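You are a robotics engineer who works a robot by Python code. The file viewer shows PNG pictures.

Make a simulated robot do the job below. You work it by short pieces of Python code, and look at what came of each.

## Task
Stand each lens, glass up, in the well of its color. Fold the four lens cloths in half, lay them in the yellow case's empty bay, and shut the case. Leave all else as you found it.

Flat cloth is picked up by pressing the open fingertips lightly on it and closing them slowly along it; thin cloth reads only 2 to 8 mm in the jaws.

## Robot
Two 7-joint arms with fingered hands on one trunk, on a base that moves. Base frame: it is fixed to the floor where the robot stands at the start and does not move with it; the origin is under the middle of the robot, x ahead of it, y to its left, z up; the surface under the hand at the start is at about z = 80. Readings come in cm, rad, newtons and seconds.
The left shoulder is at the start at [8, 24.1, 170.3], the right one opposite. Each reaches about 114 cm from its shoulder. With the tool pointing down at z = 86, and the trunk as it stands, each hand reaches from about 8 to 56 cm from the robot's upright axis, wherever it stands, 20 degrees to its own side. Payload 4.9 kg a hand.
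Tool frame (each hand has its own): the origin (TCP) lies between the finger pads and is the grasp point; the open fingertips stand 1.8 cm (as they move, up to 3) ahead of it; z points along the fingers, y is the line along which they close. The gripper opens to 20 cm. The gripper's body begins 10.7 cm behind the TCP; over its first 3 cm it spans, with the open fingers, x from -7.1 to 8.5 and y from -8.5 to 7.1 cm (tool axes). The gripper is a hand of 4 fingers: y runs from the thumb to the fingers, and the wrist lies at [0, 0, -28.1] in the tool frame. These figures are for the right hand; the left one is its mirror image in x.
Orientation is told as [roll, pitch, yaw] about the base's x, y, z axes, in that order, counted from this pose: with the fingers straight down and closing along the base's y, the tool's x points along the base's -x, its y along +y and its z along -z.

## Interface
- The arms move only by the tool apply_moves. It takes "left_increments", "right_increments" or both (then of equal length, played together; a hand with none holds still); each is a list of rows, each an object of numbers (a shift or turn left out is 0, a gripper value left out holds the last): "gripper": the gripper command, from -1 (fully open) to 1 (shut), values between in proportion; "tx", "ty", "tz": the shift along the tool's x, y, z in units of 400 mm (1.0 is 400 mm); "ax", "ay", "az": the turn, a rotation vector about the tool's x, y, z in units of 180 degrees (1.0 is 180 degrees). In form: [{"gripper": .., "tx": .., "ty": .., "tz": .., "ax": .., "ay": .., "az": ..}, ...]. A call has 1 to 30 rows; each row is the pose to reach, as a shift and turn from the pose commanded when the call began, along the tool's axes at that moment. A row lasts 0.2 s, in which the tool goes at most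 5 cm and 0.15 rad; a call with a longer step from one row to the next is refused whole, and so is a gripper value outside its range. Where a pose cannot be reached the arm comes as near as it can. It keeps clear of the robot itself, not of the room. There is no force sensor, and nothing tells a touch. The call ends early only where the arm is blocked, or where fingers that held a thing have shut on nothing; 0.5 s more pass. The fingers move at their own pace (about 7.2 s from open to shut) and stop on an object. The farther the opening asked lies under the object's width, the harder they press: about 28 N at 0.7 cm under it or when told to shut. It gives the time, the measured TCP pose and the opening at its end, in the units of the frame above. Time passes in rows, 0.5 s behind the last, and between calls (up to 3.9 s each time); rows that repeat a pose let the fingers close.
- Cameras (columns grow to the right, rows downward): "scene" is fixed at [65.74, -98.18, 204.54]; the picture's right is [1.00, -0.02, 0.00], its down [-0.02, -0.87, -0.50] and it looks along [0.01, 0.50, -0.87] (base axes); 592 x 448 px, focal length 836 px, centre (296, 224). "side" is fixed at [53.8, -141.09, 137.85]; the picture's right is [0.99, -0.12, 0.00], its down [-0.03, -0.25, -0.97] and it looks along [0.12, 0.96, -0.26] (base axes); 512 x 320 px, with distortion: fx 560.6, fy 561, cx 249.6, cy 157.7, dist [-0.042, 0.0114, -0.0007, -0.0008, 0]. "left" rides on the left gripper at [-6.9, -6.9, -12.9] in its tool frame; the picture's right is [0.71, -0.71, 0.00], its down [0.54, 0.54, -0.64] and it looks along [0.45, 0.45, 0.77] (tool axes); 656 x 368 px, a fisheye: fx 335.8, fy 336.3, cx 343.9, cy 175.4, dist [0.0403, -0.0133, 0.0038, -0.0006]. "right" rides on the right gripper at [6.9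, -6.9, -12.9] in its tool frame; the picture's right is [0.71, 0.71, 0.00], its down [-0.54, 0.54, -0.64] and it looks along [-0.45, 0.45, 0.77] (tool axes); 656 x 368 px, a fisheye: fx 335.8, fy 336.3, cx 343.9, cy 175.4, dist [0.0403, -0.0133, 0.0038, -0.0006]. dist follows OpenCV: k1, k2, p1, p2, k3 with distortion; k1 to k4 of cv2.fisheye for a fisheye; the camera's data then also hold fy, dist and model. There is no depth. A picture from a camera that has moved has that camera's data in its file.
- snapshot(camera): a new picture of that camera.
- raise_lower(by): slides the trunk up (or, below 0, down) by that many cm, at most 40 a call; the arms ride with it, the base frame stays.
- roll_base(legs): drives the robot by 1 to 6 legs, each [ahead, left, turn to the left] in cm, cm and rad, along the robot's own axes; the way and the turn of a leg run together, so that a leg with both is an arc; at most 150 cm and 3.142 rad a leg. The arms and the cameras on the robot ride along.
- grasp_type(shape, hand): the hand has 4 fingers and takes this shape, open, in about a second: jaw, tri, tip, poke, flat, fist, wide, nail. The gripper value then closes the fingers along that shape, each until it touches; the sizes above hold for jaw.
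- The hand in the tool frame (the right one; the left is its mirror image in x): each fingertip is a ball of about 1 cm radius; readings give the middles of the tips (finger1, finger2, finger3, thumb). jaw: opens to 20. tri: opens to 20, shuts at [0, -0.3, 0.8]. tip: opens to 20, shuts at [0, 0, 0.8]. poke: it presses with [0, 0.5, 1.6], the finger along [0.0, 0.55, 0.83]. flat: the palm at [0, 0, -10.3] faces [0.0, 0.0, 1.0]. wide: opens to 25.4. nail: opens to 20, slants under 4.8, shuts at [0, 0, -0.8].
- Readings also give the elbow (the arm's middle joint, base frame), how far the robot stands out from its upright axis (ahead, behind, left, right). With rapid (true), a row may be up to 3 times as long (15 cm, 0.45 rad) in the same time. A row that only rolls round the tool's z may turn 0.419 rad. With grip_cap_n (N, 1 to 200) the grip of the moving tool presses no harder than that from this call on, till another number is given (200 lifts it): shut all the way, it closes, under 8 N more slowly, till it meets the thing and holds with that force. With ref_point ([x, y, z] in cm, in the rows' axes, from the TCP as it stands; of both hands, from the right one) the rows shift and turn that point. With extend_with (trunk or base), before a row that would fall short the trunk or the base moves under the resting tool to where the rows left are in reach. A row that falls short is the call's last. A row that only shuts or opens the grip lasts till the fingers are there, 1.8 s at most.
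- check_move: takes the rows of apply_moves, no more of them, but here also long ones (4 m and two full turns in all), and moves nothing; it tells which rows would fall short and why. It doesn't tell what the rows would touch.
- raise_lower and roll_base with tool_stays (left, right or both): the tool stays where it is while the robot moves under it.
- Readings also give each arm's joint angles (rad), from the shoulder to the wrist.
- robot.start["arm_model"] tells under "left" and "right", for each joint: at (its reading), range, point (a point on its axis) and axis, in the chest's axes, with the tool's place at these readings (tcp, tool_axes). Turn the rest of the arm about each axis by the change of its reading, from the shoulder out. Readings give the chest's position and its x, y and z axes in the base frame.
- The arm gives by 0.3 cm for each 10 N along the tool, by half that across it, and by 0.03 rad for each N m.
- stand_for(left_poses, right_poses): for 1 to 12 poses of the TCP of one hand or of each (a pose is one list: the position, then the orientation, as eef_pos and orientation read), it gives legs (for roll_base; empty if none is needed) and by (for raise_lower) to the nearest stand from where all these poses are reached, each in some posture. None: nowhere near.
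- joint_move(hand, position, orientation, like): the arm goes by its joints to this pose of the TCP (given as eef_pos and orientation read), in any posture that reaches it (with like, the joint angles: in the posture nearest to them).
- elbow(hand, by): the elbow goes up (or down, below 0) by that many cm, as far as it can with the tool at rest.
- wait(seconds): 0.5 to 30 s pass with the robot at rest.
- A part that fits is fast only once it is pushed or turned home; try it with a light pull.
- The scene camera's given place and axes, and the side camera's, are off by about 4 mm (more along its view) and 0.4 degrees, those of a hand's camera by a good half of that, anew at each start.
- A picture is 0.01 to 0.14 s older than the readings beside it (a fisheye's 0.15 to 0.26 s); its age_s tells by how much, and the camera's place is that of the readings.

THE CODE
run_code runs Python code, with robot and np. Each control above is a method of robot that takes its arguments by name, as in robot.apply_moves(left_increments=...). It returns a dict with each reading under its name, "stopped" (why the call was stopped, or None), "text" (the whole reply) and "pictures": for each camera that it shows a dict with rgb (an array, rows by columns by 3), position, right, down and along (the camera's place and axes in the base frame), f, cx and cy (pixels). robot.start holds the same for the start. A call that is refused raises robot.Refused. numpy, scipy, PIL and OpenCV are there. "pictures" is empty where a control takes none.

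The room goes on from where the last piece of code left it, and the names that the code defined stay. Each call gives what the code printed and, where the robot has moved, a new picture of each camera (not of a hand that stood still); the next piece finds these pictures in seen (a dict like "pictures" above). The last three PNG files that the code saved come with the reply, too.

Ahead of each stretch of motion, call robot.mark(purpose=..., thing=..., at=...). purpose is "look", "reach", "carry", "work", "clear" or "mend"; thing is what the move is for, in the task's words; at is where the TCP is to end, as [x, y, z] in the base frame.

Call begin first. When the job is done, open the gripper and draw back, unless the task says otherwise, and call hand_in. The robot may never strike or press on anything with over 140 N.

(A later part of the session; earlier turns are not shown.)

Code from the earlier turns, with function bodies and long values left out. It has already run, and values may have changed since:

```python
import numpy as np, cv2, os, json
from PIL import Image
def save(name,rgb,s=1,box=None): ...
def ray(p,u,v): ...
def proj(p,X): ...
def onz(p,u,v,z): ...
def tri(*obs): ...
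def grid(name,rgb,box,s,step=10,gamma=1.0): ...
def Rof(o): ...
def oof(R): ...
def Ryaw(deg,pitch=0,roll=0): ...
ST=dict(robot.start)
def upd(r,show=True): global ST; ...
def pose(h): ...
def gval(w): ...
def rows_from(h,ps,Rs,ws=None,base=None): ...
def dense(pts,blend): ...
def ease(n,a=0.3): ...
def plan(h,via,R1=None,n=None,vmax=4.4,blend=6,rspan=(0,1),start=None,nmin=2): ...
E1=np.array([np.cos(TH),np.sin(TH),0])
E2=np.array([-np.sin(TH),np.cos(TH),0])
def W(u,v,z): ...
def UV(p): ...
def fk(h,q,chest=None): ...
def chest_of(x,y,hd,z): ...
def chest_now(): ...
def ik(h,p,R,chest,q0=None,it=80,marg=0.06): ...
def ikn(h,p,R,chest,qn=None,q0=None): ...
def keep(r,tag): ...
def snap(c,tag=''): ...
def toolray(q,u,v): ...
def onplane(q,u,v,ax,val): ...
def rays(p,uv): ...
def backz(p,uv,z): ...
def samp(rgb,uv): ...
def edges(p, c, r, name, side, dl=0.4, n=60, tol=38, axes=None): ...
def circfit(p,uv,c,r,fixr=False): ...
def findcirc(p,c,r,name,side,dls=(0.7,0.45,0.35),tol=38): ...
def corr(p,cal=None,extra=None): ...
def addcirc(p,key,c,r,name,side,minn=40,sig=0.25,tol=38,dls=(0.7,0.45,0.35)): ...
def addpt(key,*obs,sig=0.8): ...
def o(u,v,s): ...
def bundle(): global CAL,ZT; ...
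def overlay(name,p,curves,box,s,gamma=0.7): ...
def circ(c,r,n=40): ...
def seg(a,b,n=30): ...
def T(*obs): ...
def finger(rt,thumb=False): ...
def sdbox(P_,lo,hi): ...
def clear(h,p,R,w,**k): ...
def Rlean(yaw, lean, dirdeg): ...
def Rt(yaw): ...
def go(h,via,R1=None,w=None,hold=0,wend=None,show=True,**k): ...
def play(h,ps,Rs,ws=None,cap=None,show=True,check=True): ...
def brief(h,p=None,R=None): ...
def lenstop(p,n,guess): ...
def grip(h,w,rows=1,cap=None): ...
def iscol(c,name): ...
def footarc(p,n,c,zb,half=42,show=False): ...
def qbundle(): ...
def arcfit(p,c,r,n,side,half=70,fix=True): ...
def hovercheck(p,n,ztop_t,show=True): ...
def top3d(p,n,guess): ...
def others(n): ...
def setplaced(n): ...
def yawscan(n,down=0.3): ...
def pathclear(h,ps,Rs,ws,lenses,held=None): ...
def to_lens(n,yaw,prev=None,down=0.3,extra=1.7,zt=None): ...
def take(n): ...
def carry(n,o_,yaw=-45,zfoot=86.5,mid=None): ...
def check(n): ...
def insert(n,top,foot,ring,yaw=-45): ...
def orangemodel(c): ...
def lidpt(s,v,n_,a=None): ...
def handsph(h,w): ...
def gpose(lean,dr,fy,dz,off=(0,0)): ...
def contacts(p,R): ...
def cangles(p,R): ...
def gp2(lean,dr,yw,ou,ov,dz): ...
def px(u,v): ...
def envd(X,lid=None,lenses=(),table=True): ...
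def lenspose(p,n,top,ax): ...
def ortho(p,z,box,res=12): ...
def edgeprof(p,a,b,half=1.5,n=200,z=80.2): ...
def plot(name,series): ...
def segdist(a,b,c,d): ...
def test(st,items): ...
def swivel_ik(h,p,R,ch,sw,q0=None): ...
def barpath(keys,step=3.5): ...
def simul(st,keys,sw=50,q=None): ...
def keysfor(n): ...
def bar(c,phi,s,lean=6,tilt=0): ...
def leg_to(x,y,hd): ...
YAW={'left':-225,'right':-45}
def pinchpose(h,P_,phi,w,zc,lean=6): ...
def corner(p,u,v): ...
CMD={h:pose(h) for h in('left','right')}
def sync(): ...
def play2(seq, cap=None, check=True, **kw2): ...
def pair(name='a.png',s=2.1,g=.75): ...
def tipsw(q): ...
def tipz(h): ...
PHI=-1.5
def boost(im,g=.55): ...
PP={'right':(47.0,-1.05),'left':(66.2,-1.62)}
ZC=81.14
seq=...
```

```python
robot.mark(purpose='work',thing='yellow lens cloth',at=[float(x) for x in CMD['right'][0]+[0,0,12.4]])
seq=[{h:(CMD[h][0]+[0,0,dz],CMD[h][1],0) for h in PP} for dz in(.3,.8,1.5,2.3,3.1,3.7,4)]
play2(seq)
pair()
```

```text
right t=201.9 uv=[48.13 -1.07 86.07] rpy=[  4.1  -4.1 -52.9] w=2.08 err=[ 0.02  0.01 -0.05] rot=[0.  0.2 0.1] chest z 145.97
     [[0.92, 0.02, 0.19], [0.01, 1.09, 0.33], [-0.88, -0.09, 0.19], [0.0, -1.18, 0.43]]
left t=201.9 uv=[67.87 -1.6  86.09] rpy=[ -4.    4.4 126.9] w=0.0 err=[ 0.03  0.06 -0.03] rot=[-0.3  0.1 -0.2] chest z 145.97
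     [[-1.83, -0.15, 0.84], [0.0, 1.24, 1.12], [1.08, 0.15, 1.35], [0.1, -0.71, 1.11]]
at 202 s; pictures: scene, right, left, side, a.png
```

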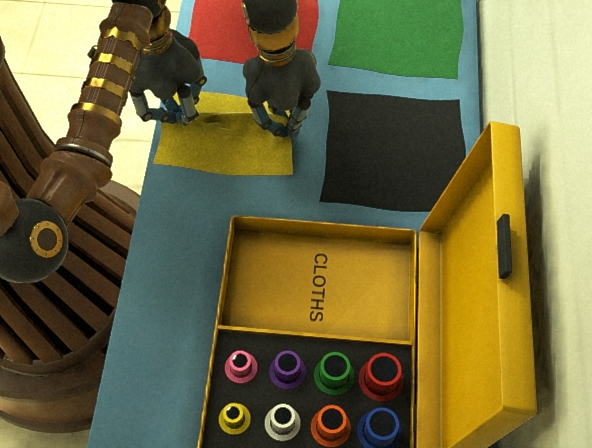

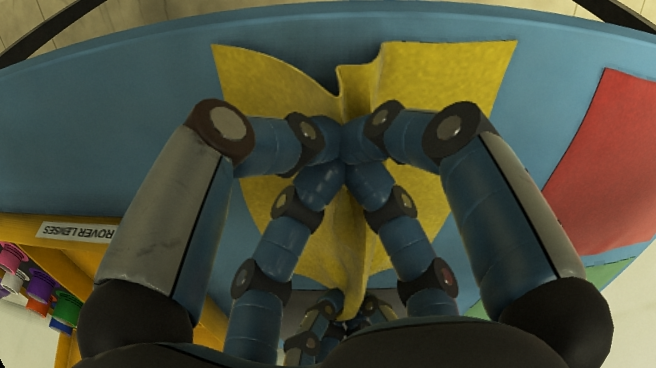

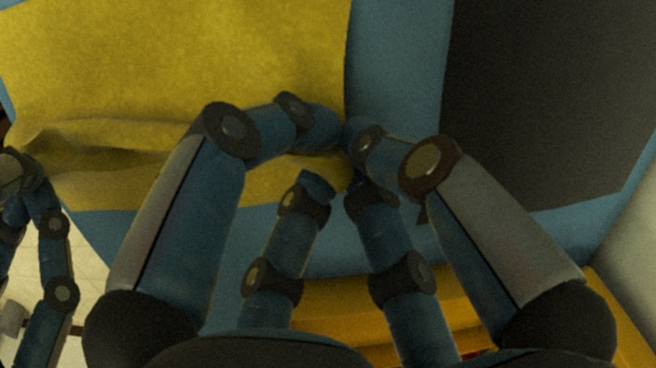

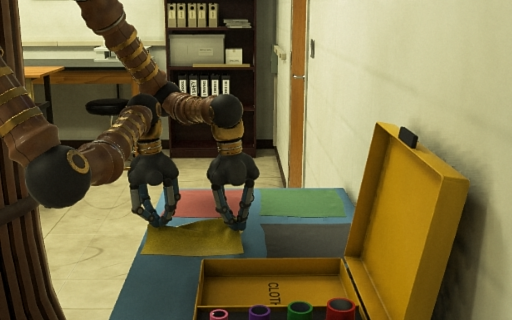

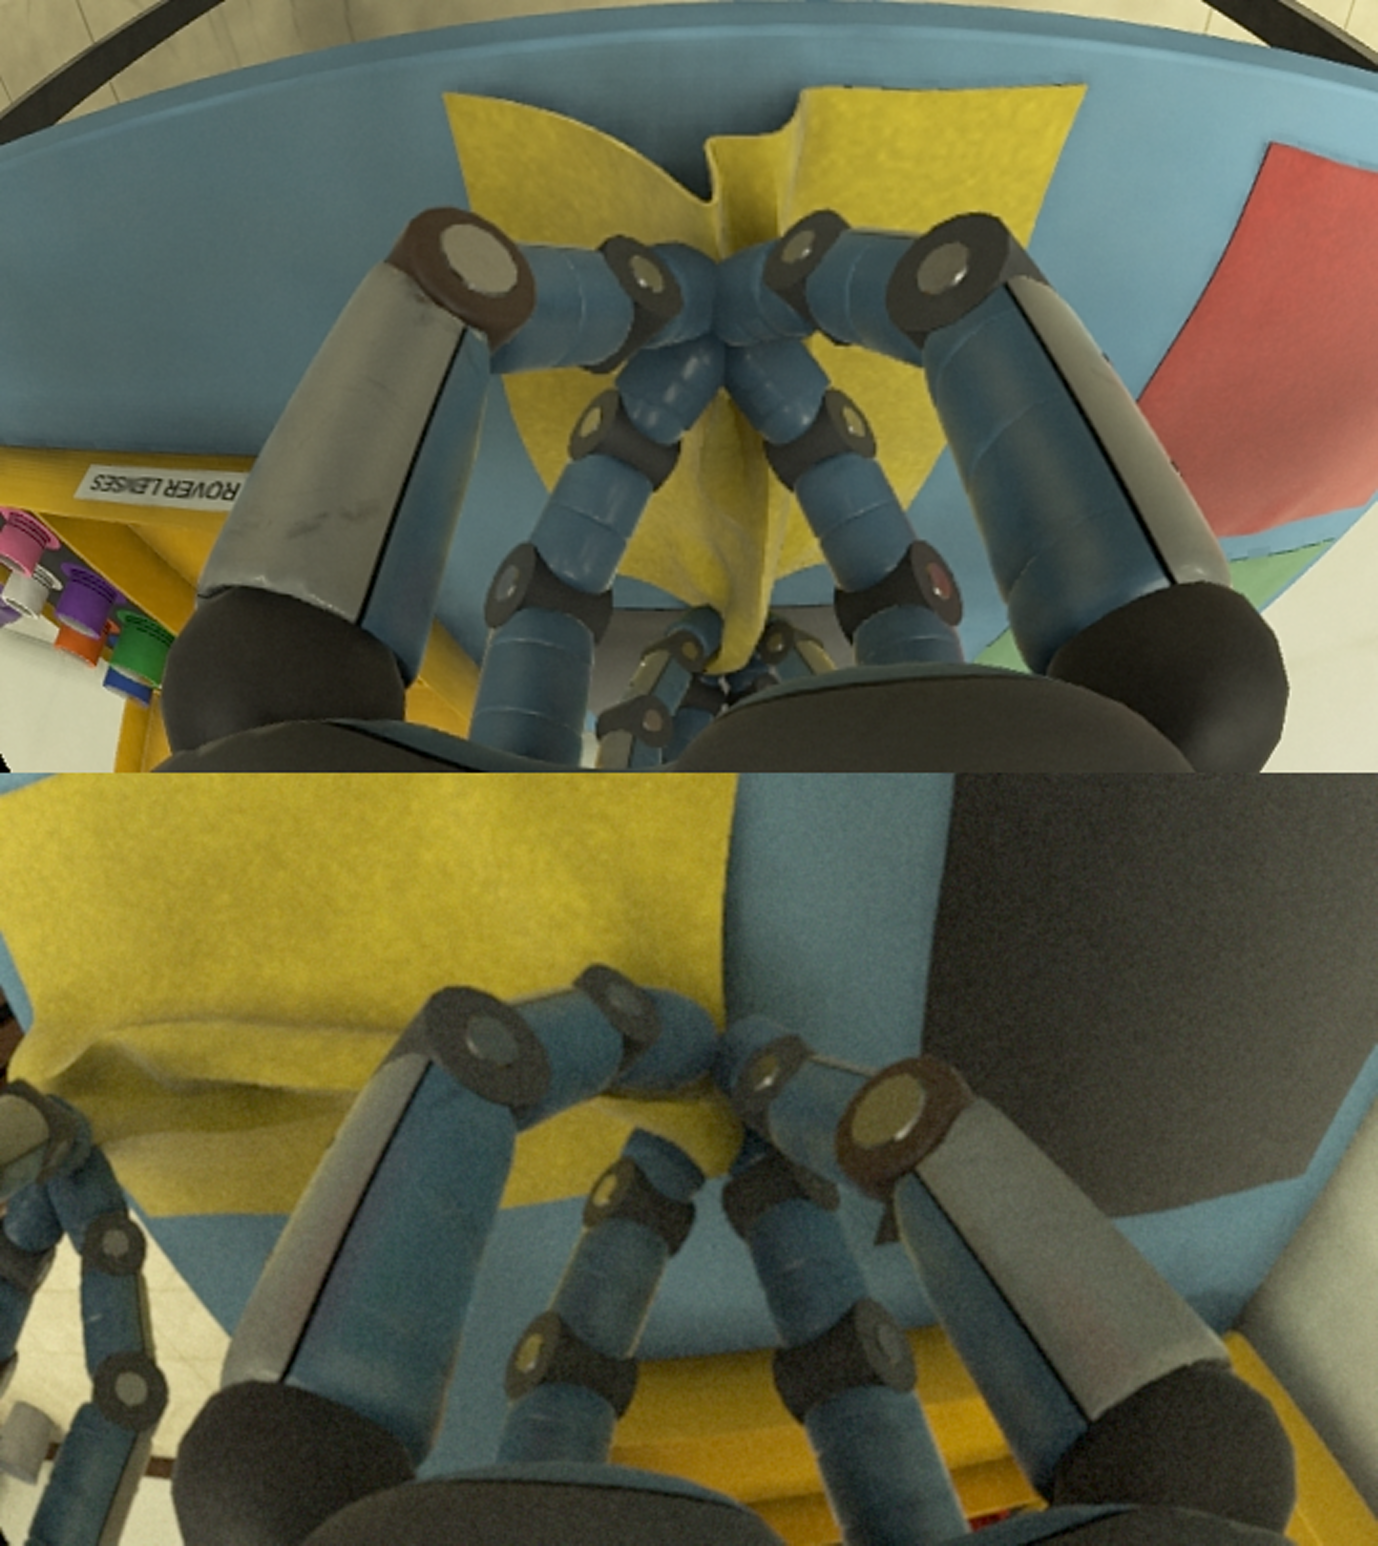

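```python
q=snap('right'); pc=corr(q)
A=UV(onz(pc,*corner(q,211,44),80.3)); B=UV(onz(pc,*corner(q,517,40),80.3)); print(A.round(2),B.round(2))
def onu(pc,u_,v_,U):
    o_,d_=ray(pc,u_,v_); o_=UV(o_);d_=UV(d_); return o_+d_*(U-o_[0])/d_[0]
for U in(44.8,45.3):
    pts=[onu(pc,a/2.1,b/2.1,U) for a,b in((443,93),(520,103),(590,127),(650,165),(707,201),(712,180),(707,142),(770,133),(797,118),(803,90),(900,87),(1085,85))]
    pts=np.array(pts); print(pts[:,1:].round(1).tolist(),np.r_[0,np.cumsum(np.linalg.norm(np.diff(pts,axis=0),axis=1))].round(1))
print(UV(onz(pc,803/2.1,90/2.1,80.3)))
s=snap('scene'); save('a.png',boost(s['rgb'],.7),6,(135,70,325,190)); save('b.png',boost(snap('side')['rgb'],.7),8,(125,190,265,270))
save('c.png',boost(q['rgb'],.7),4.5,(200,20,530,200))
```

```text
[44.22 -8.57 80.3 ] [44.27  9.44 80.3 ]
[[-9.2, 78.9], [-6.4, 80.3], [-4.1, 82.2], [-2.5, 84.3], [-1.2, 85.9], [-1.1, 85.0], [-1.2, 83.3], [0.3, 82.9], [1.0, 82.1], [1.3, 80.4], [4.0, 80.1], [10.1, 79.0]] [ 0.   3.1  6.   8.7 10.8 11.6 13.3 14.9 16.  17.7 20.4 26.7]
[[-9.7, 77.7], [-6.8, 79.1], [-4.4, 81.1], [-2.6, 83.4], [-1.2, 85.1], [-1.1, 84.2], [-1.3, 82.3], [0.3, 81.9], [1.1, 81.1], [1.4, 79.2], [4.3, 78.9], [10.8, 77.8]] [ 0.   3.3  6.4  9.3 11.5 12.3 14.2 15.8 17.  18.9 21.8 28.4]
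[44.82886078  1.29527918 80.3       ]
at 202 s; pictures: a.png, b.png, c.png
```

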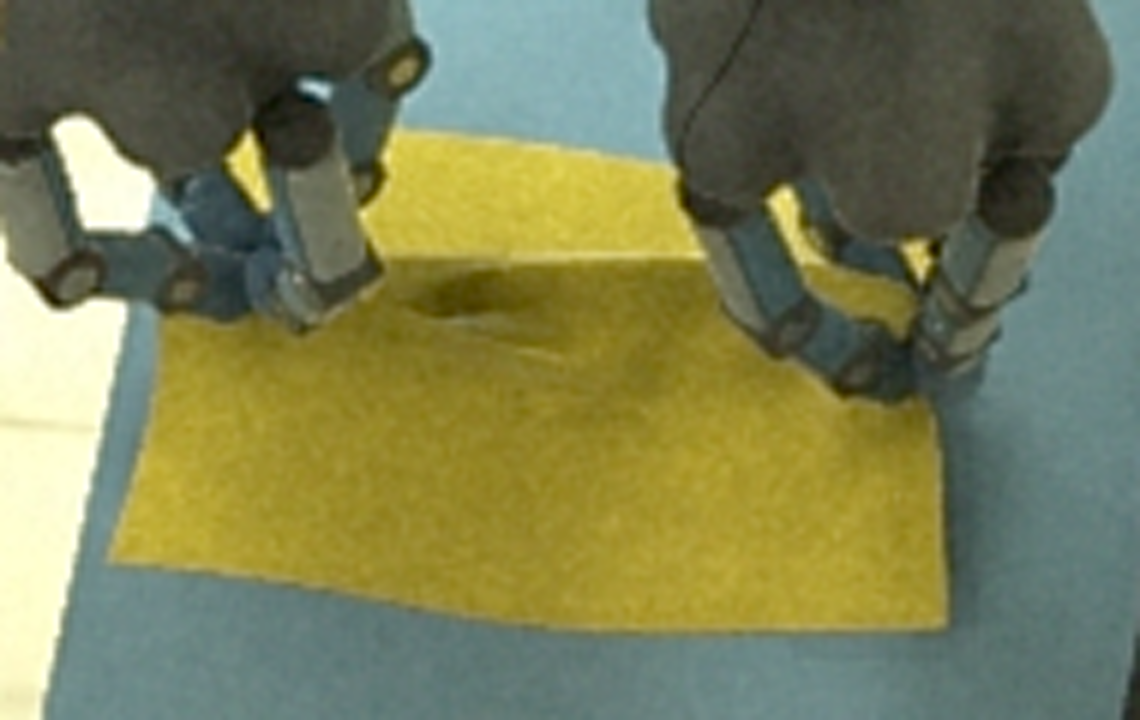

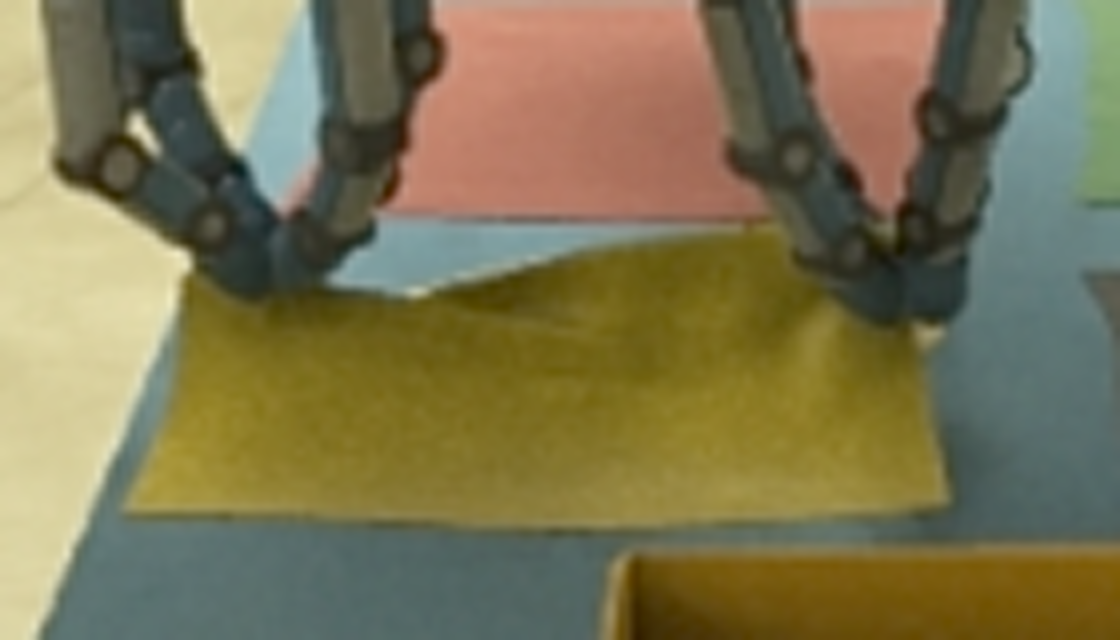

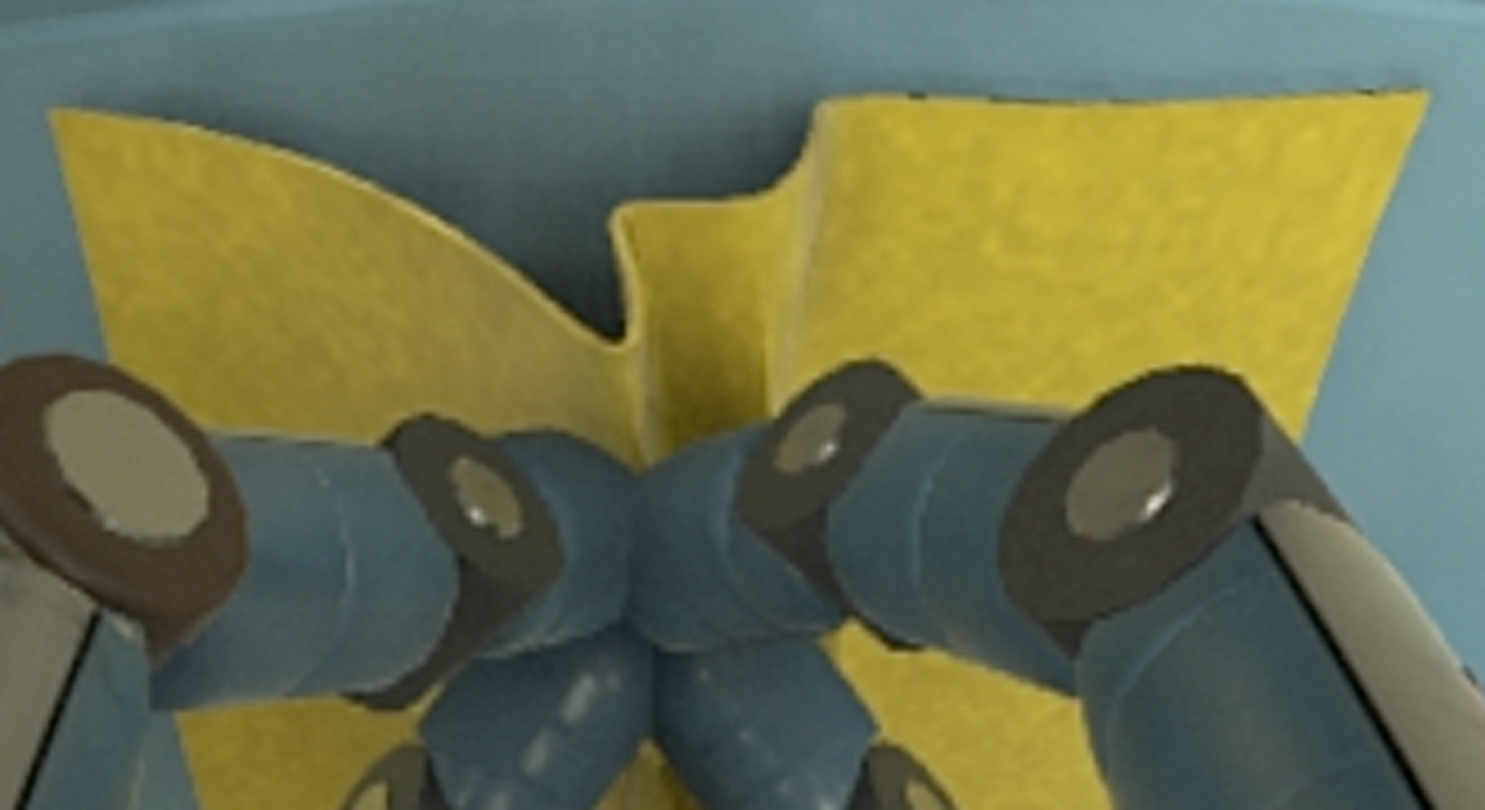

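```python
p0,Rr=CMD['right']
robot.mark(purpose='mend',thing='yellow lens cloth',at=[float(x) for x in p0+W(0,-4.2,-3.8)])
seq=[{'right':(p0+W(-.2*f,-4.2*f,-3.8*g),Rr,0)} for f,g in((.05,.08),(.15,.25),(.3,.5),(.5,.72),(.7,.88),(.88,.97),(1,1))]
p1=seq[-1]['right'][0]
seq+=[{'right':(p1,Rr,4.5)}]
seq+=[{'right':(p1+W(4*f,3*f,4*g),Rr,11)} for f,g in((0,.1),(0,.3),(.05,.55),(.15,.8),(.3,.95),(.5,1),(.7,1),(.9,1),(1,1))]
play2(seq,cap=3)
pair()
```

```text
STOPPED stopped in row 5 (right hand): the held thing left the tool; the commanded pose is now the measured one time_s: 203.1
left_eef_pos: [67.27, -9.08, 86.08]
left_orientation: [-0.07, 0.077, 2.215]
left_gripper_width: 0.0
left_shape: jaw
left_fingertips: [[-1.83, -0.15, 0.84], [0.0, 1.24, 1.12], [1.08, 0.15, 1.35], [0.1, -0.71, 1.11]]
left_joint angles: [1.381, 0.721, -1.962, 2.082, 0.571, -1.667, -1.257]
left_elbow: [48.6, 29.9, 111.3]
right_eef_pos: [47.25, -8.79, 83.1]
right_orientation: [0.072, -0.072, -0.923]
right_gripper_width: 0.0
right_shape: jaw
right_fingertips: [[1.32, -0.01, 0.86], [0.0, 1.34, 0.89], [-1.23, 0.17, 1.01], [-0.08, -1.13, 1.01]]
right_joint angles: [0.244, 0.648, -1.841, 1
right t=203.1 uv=[47.93 -3.55 83.1 ] rpy=[  4.1  -4.1 -52.9] w=0.0 err=[0. 0. 0.] rot=[0. 0. 0.] chest z 145.91
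     [[1.32, -0.01, 0.86], [0.0, 1.34, 0.89], [-1.23, 0.17, 1.01], [-0.08, -1.13, 1.01]]
at 203 s; pictures: scene, right, side, a.png
```

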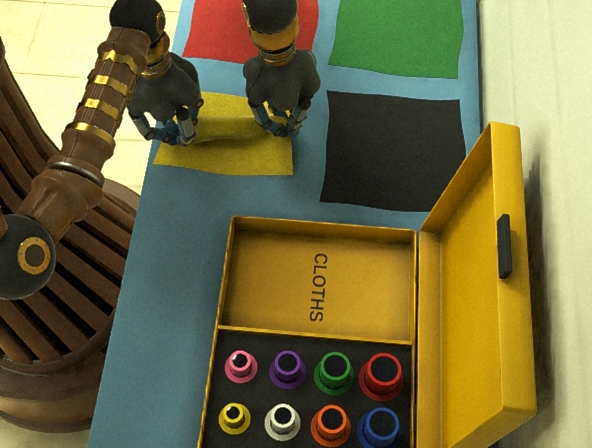

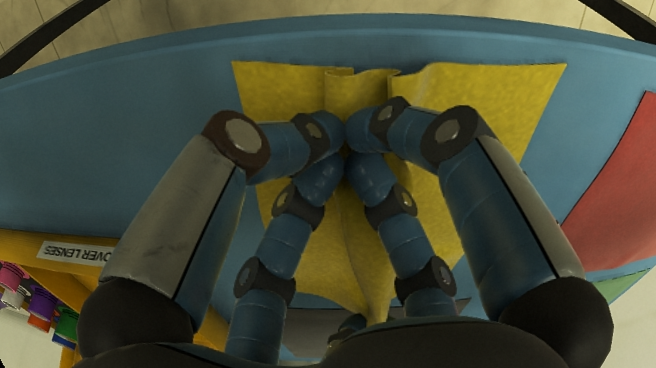

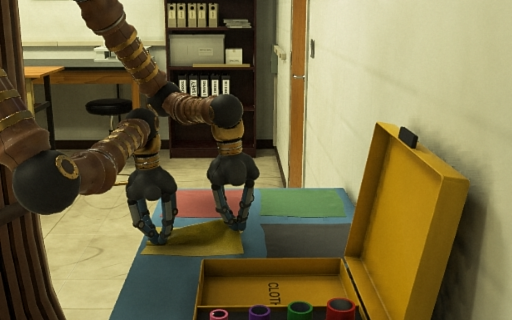

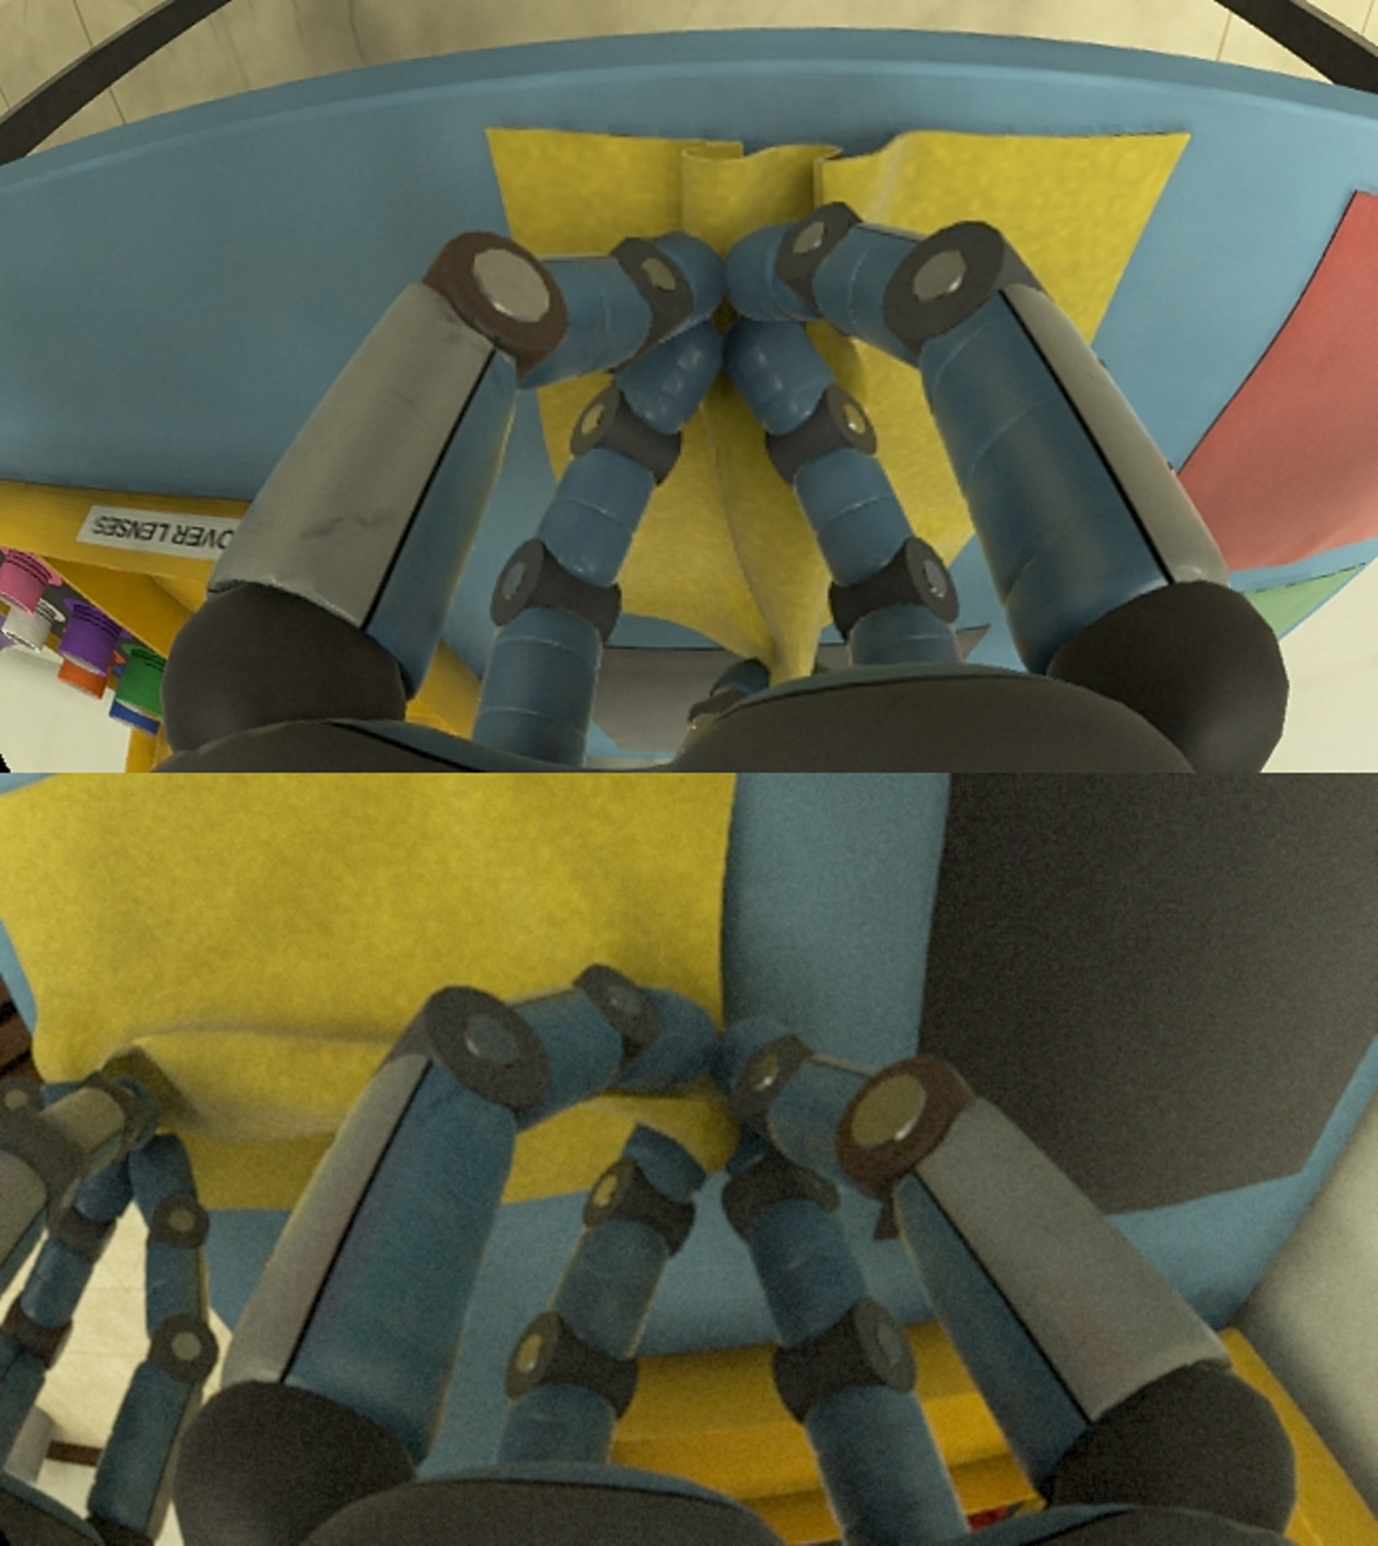

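```python
def hp(h,P_,w,z,wc,lean=6,phi=None): return {h:(*pinchpose(h,P_,PHI if phi is None else phi,w,z,lean),wc)}
robot.mark(purpose='mend',thing='yellow lens cloth',at=[float(x) for x in pinchpose('right',(46.6,-3),PHI,19.5,81.1,11)[0]])
seq=[hp('right',(47.2-.6*f,-3.5+1.6*f),.5+9.7*f,z,10.2 if i else 0,6+5*f) for i,(f,z) in enumerate(zip(np.linspace(0,1,17),[82.8]+[83.5]*14+[83.1,82.5]))]
seq+=[hp('right',(46.6,-1.9),10.2,z,10.2,11) for z in(81.9,81.4,81.08)]
play2(seq)
seq=[hp('right',(46.6,-1.9-1.6*f),10.2+9.4*f,81.06,10.2+9.4*f,11) for f in np.linspace(0,1,21)[1:]]
play2(seq); print(tipz('right'))
pair()
```

```text
right t=207.4 uv=[50.69 -1.99 82.79] rpy=[  7.7  -7.5 -53.3] w=10.12 err=[0.01 0.02 0.1 ] rot=[0.1 0.3 0. ] chest z 145.92
     [[6.12, 0.08, 0.82], [-0.04, 5.99, 0.79], [-5.96, -0.02, 0.77], [-0.01, -5.98, 0.74]]
right t=212.0 uv=[53.96 -3.64 83.34] rpy=[  7.7  -7.6 -53.3] w=19.57 err=[0.01 0.05 0.04] rot=[0.  0.2 0. ] chest z 145.91
     [[10.85, -0.01, 0.75], [-0.02, 10.77, 0.86], [-10.8, -0.02, 0.82], [-0.03, -10.8, 0.83]]
[[46.75, 4.21, 81.16], [61.8, 3.76, 83.92], [61.4, -11.49, 83.96], [46.44, -11.11, 81.1]]
at 212 s; pictures: scene, right, side, a.png
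```

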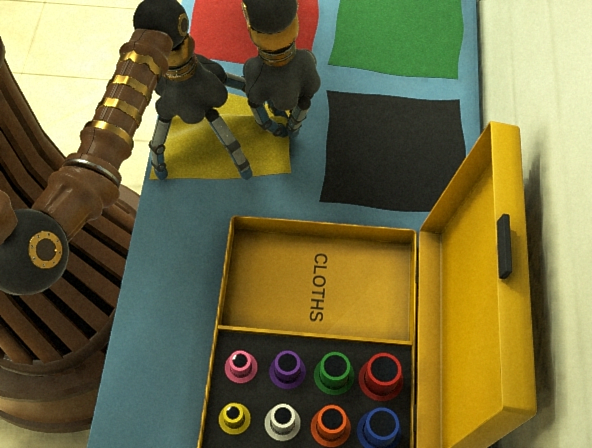

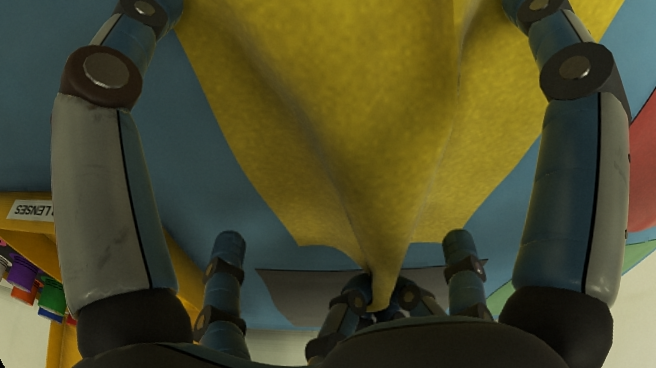

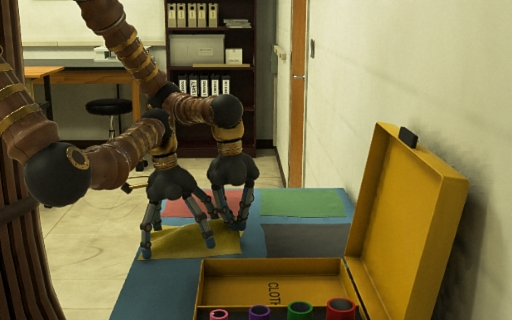

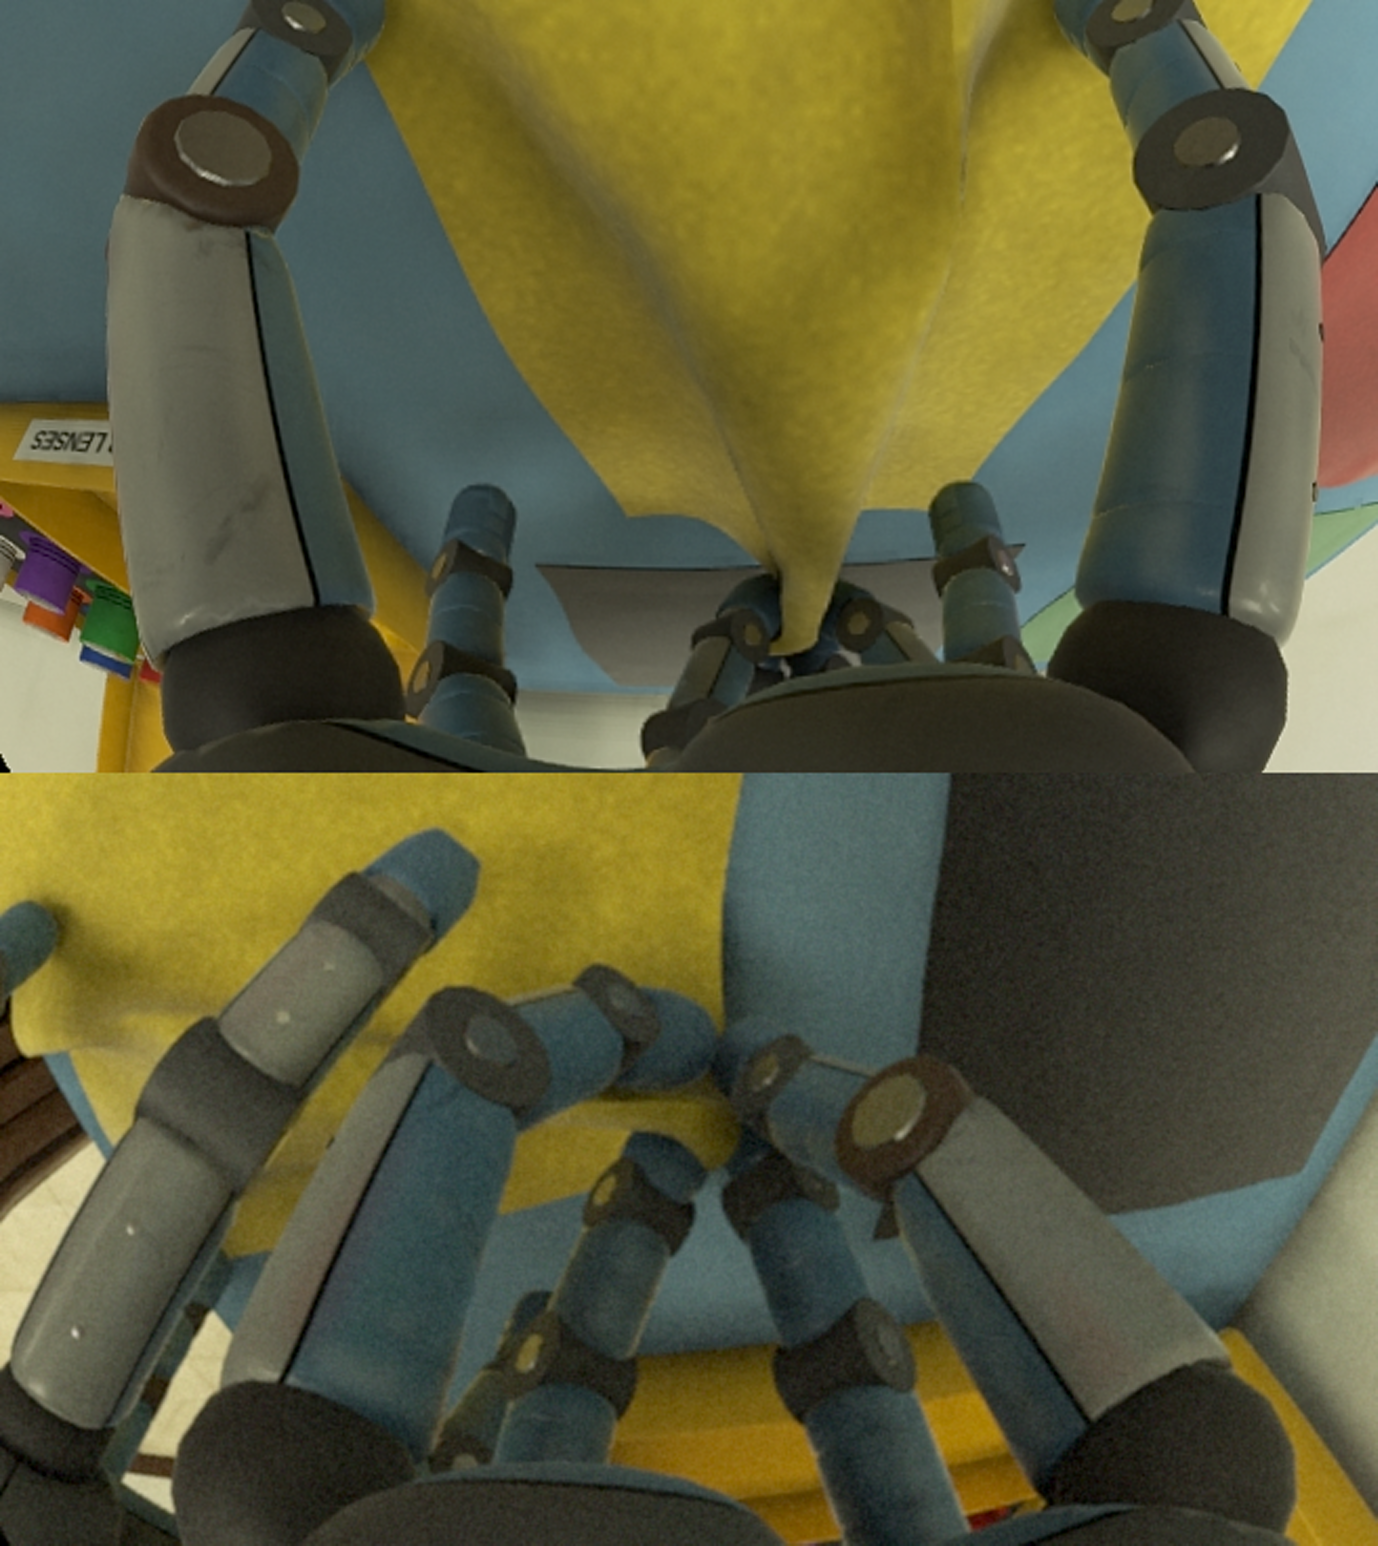

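```python
seq=[hp('right',(46.6,-3.5),19.6,z,19.6,11) for z in(81.7,82.8)]
seq+=[hp('right',(46.6-1.0*f,-3.5+2.5*f),19.6-8.6*f,84.2,11,11-3*f) for f in np.linspace(0,1,16)]
play2(seq)
q=snap('right'); save('a.png',boost(q['rgb'],.7),2.2)
s=snap('scene'); Image.fromarray(np.hstack([ortho(s,80.25,(40,78,-20,18),18),ortho(q,80.3,(40,78,-20,18),18)])).save('b.png')
```

```text
right t=215.9 uv=[50.07 -1.06 85.64] rpy=[  5.6  -5.7 -53. ] w=10.96 err=[0.03 0.05 0.01] rot=[-0.1  0.   0.1] chest z 145.92
     [[6.43, 0.04, 0.81], [0.15, 6.49, 0.77], [-6.45, 0.01, 0.76], [-0.05, -6.46, 0.94]]
at 216 s; pictures: scene, right, side, a.png, b.png
```

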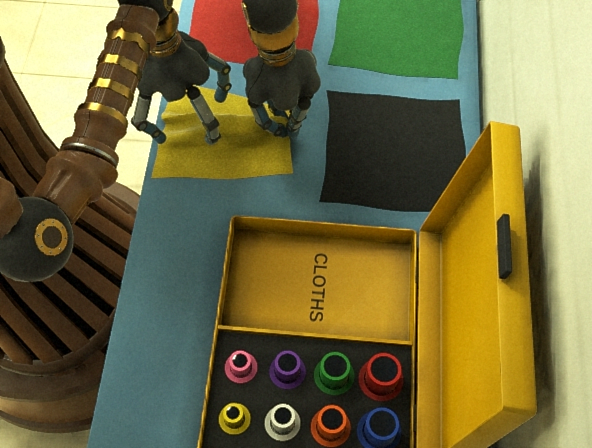

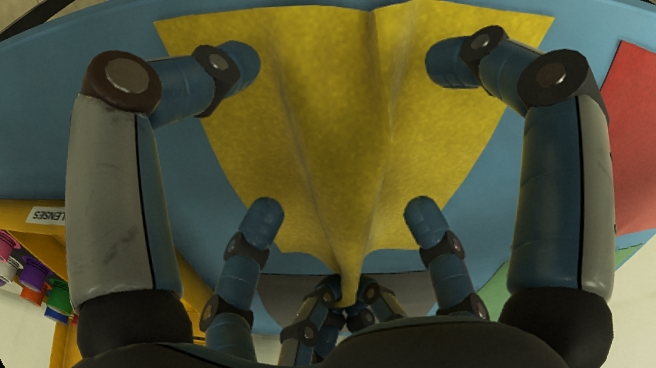

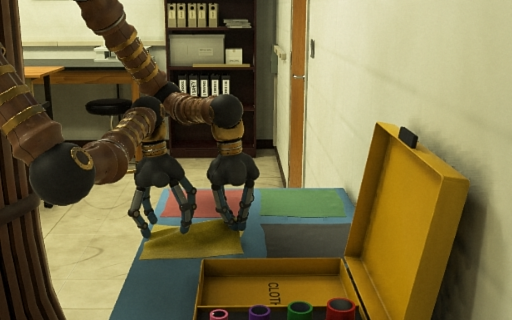

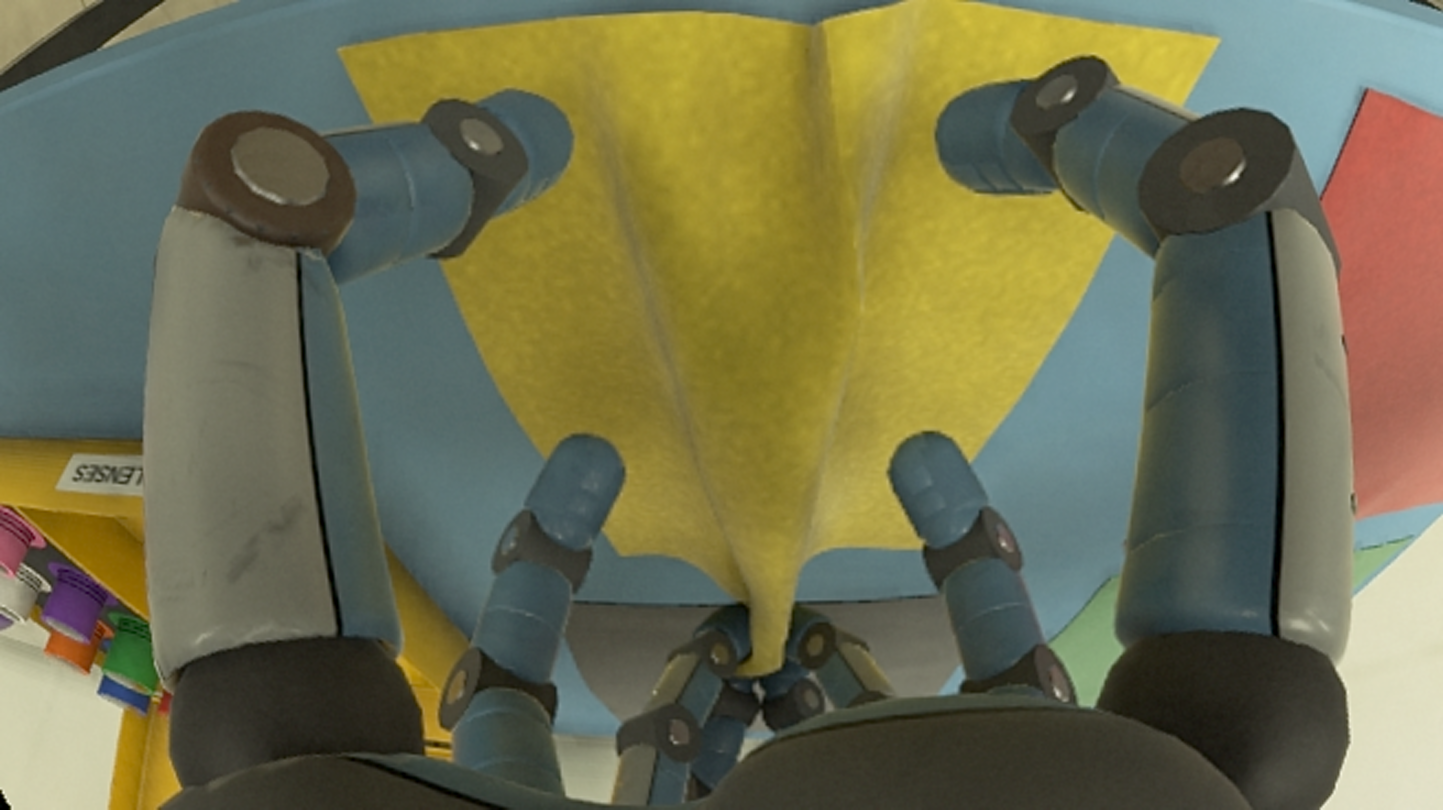

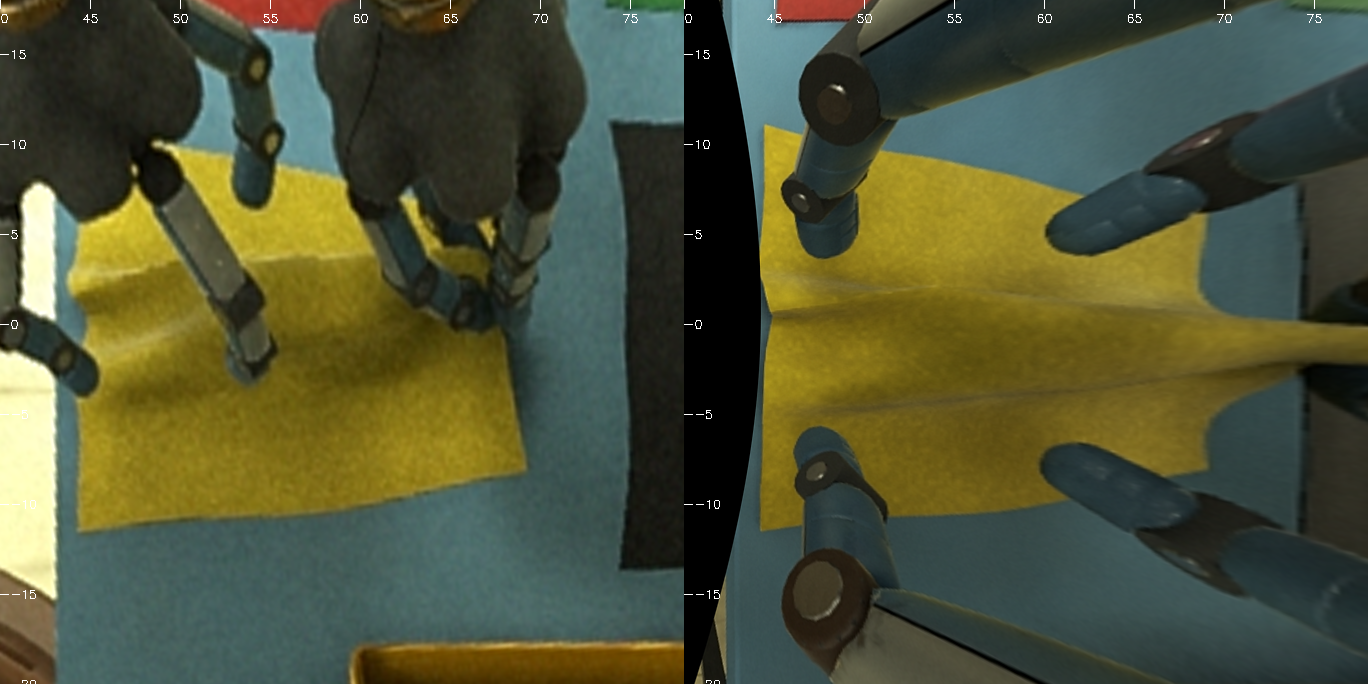

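```python
def pinchpose(h,P_,phi,w,zc,lean=6):
    # lean>0: the -u pair presses; lean<0: the +u pair presses
    R=Rlean(YAW[h]+phi,lean,phi+180); a=(w/2+1)*0.7071*np.sign(lean)
    d=-(np.cos(np.radians(phi))*E1+np.sin(np.radians(phi))*E2); dt=Rt(YAW[h]+phi).T@d
    return W(P_[0],P_[1],zc)-R@(a*dt+np.array([0,0,.8])),R
Pn=(48.0,.3); w0=7.0
pa,Ra=pinchpose('right',Pn,0,w0,83.4,-7)
robot.mark(purpose='mend',thing='yellow lens cloth',at=[float(x) for x in pinchpose('right',Pn,0,1,81.1,-7)[0]])
ps_,Rs_=plan('right',[pa],Ra,n=7,start=CMD['right'])
seq=[{'right':(p,R,w0)} for p,R in zip(ps_,Rs_)]
seq+=[hp('right',Pn,w0,z,w0,-7,0) for z in(82.7,82,81.45,81.12)]
play2(seq,cap=3); print(tipz('right'))
q=snap('right'); save('b.png',boost(q['rgb'],.7),2)
seq=[hp('right',Pn,max(w,1.2),81.12,w-.3 if w>1.7 else 0,-7,0) for w in np.arange(w0-.3,.5,-.3)]
play2(seq,cap=3); print(tipz('right'))
pair()
```

```text
right t=218.4 uv=[44.97  0.33 82.37] rpy=[ -4.7   5.1 -51.7] w=6.91 err=[0.03 0.03 0.07] rot=[ 0.3 -0.1 -0.2] chest z 145.86
     [[4.48, -0.01, 0.73], [0.02, 4.37, 0.72], [-4.42, 0.04, 0.8], [0.03, -4.51, 0.79]]
[[41.74, 3.5, 82.04], [47.94, 3.43, 81.3], [47.99, -2.77, 81.18], [41.67, -2.83, 81.96]]
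right t=226.6 uv=[47.01  0.35 82.27] rpy=[ -4.8   5.1 -51.7] w=0.03 err=[0.03 0.05 0.22] rot=[ 0.2 -0.  -0.2] chest z 145.86
     [[1.33, -0.01, 1.07], [0.11, 1.19, 1.07], [-1.43, -0.07, 1.06], [-0.04, -1.28, 1.03]]
[[45.94, 1.29, 81.33], [47.64, 1.27, 81.12], [47.83, -0.71, 81.1], [46.01, -0.58, 81.35]]
at 227 s; pictures: scene, right, side, b.png, a.png
```

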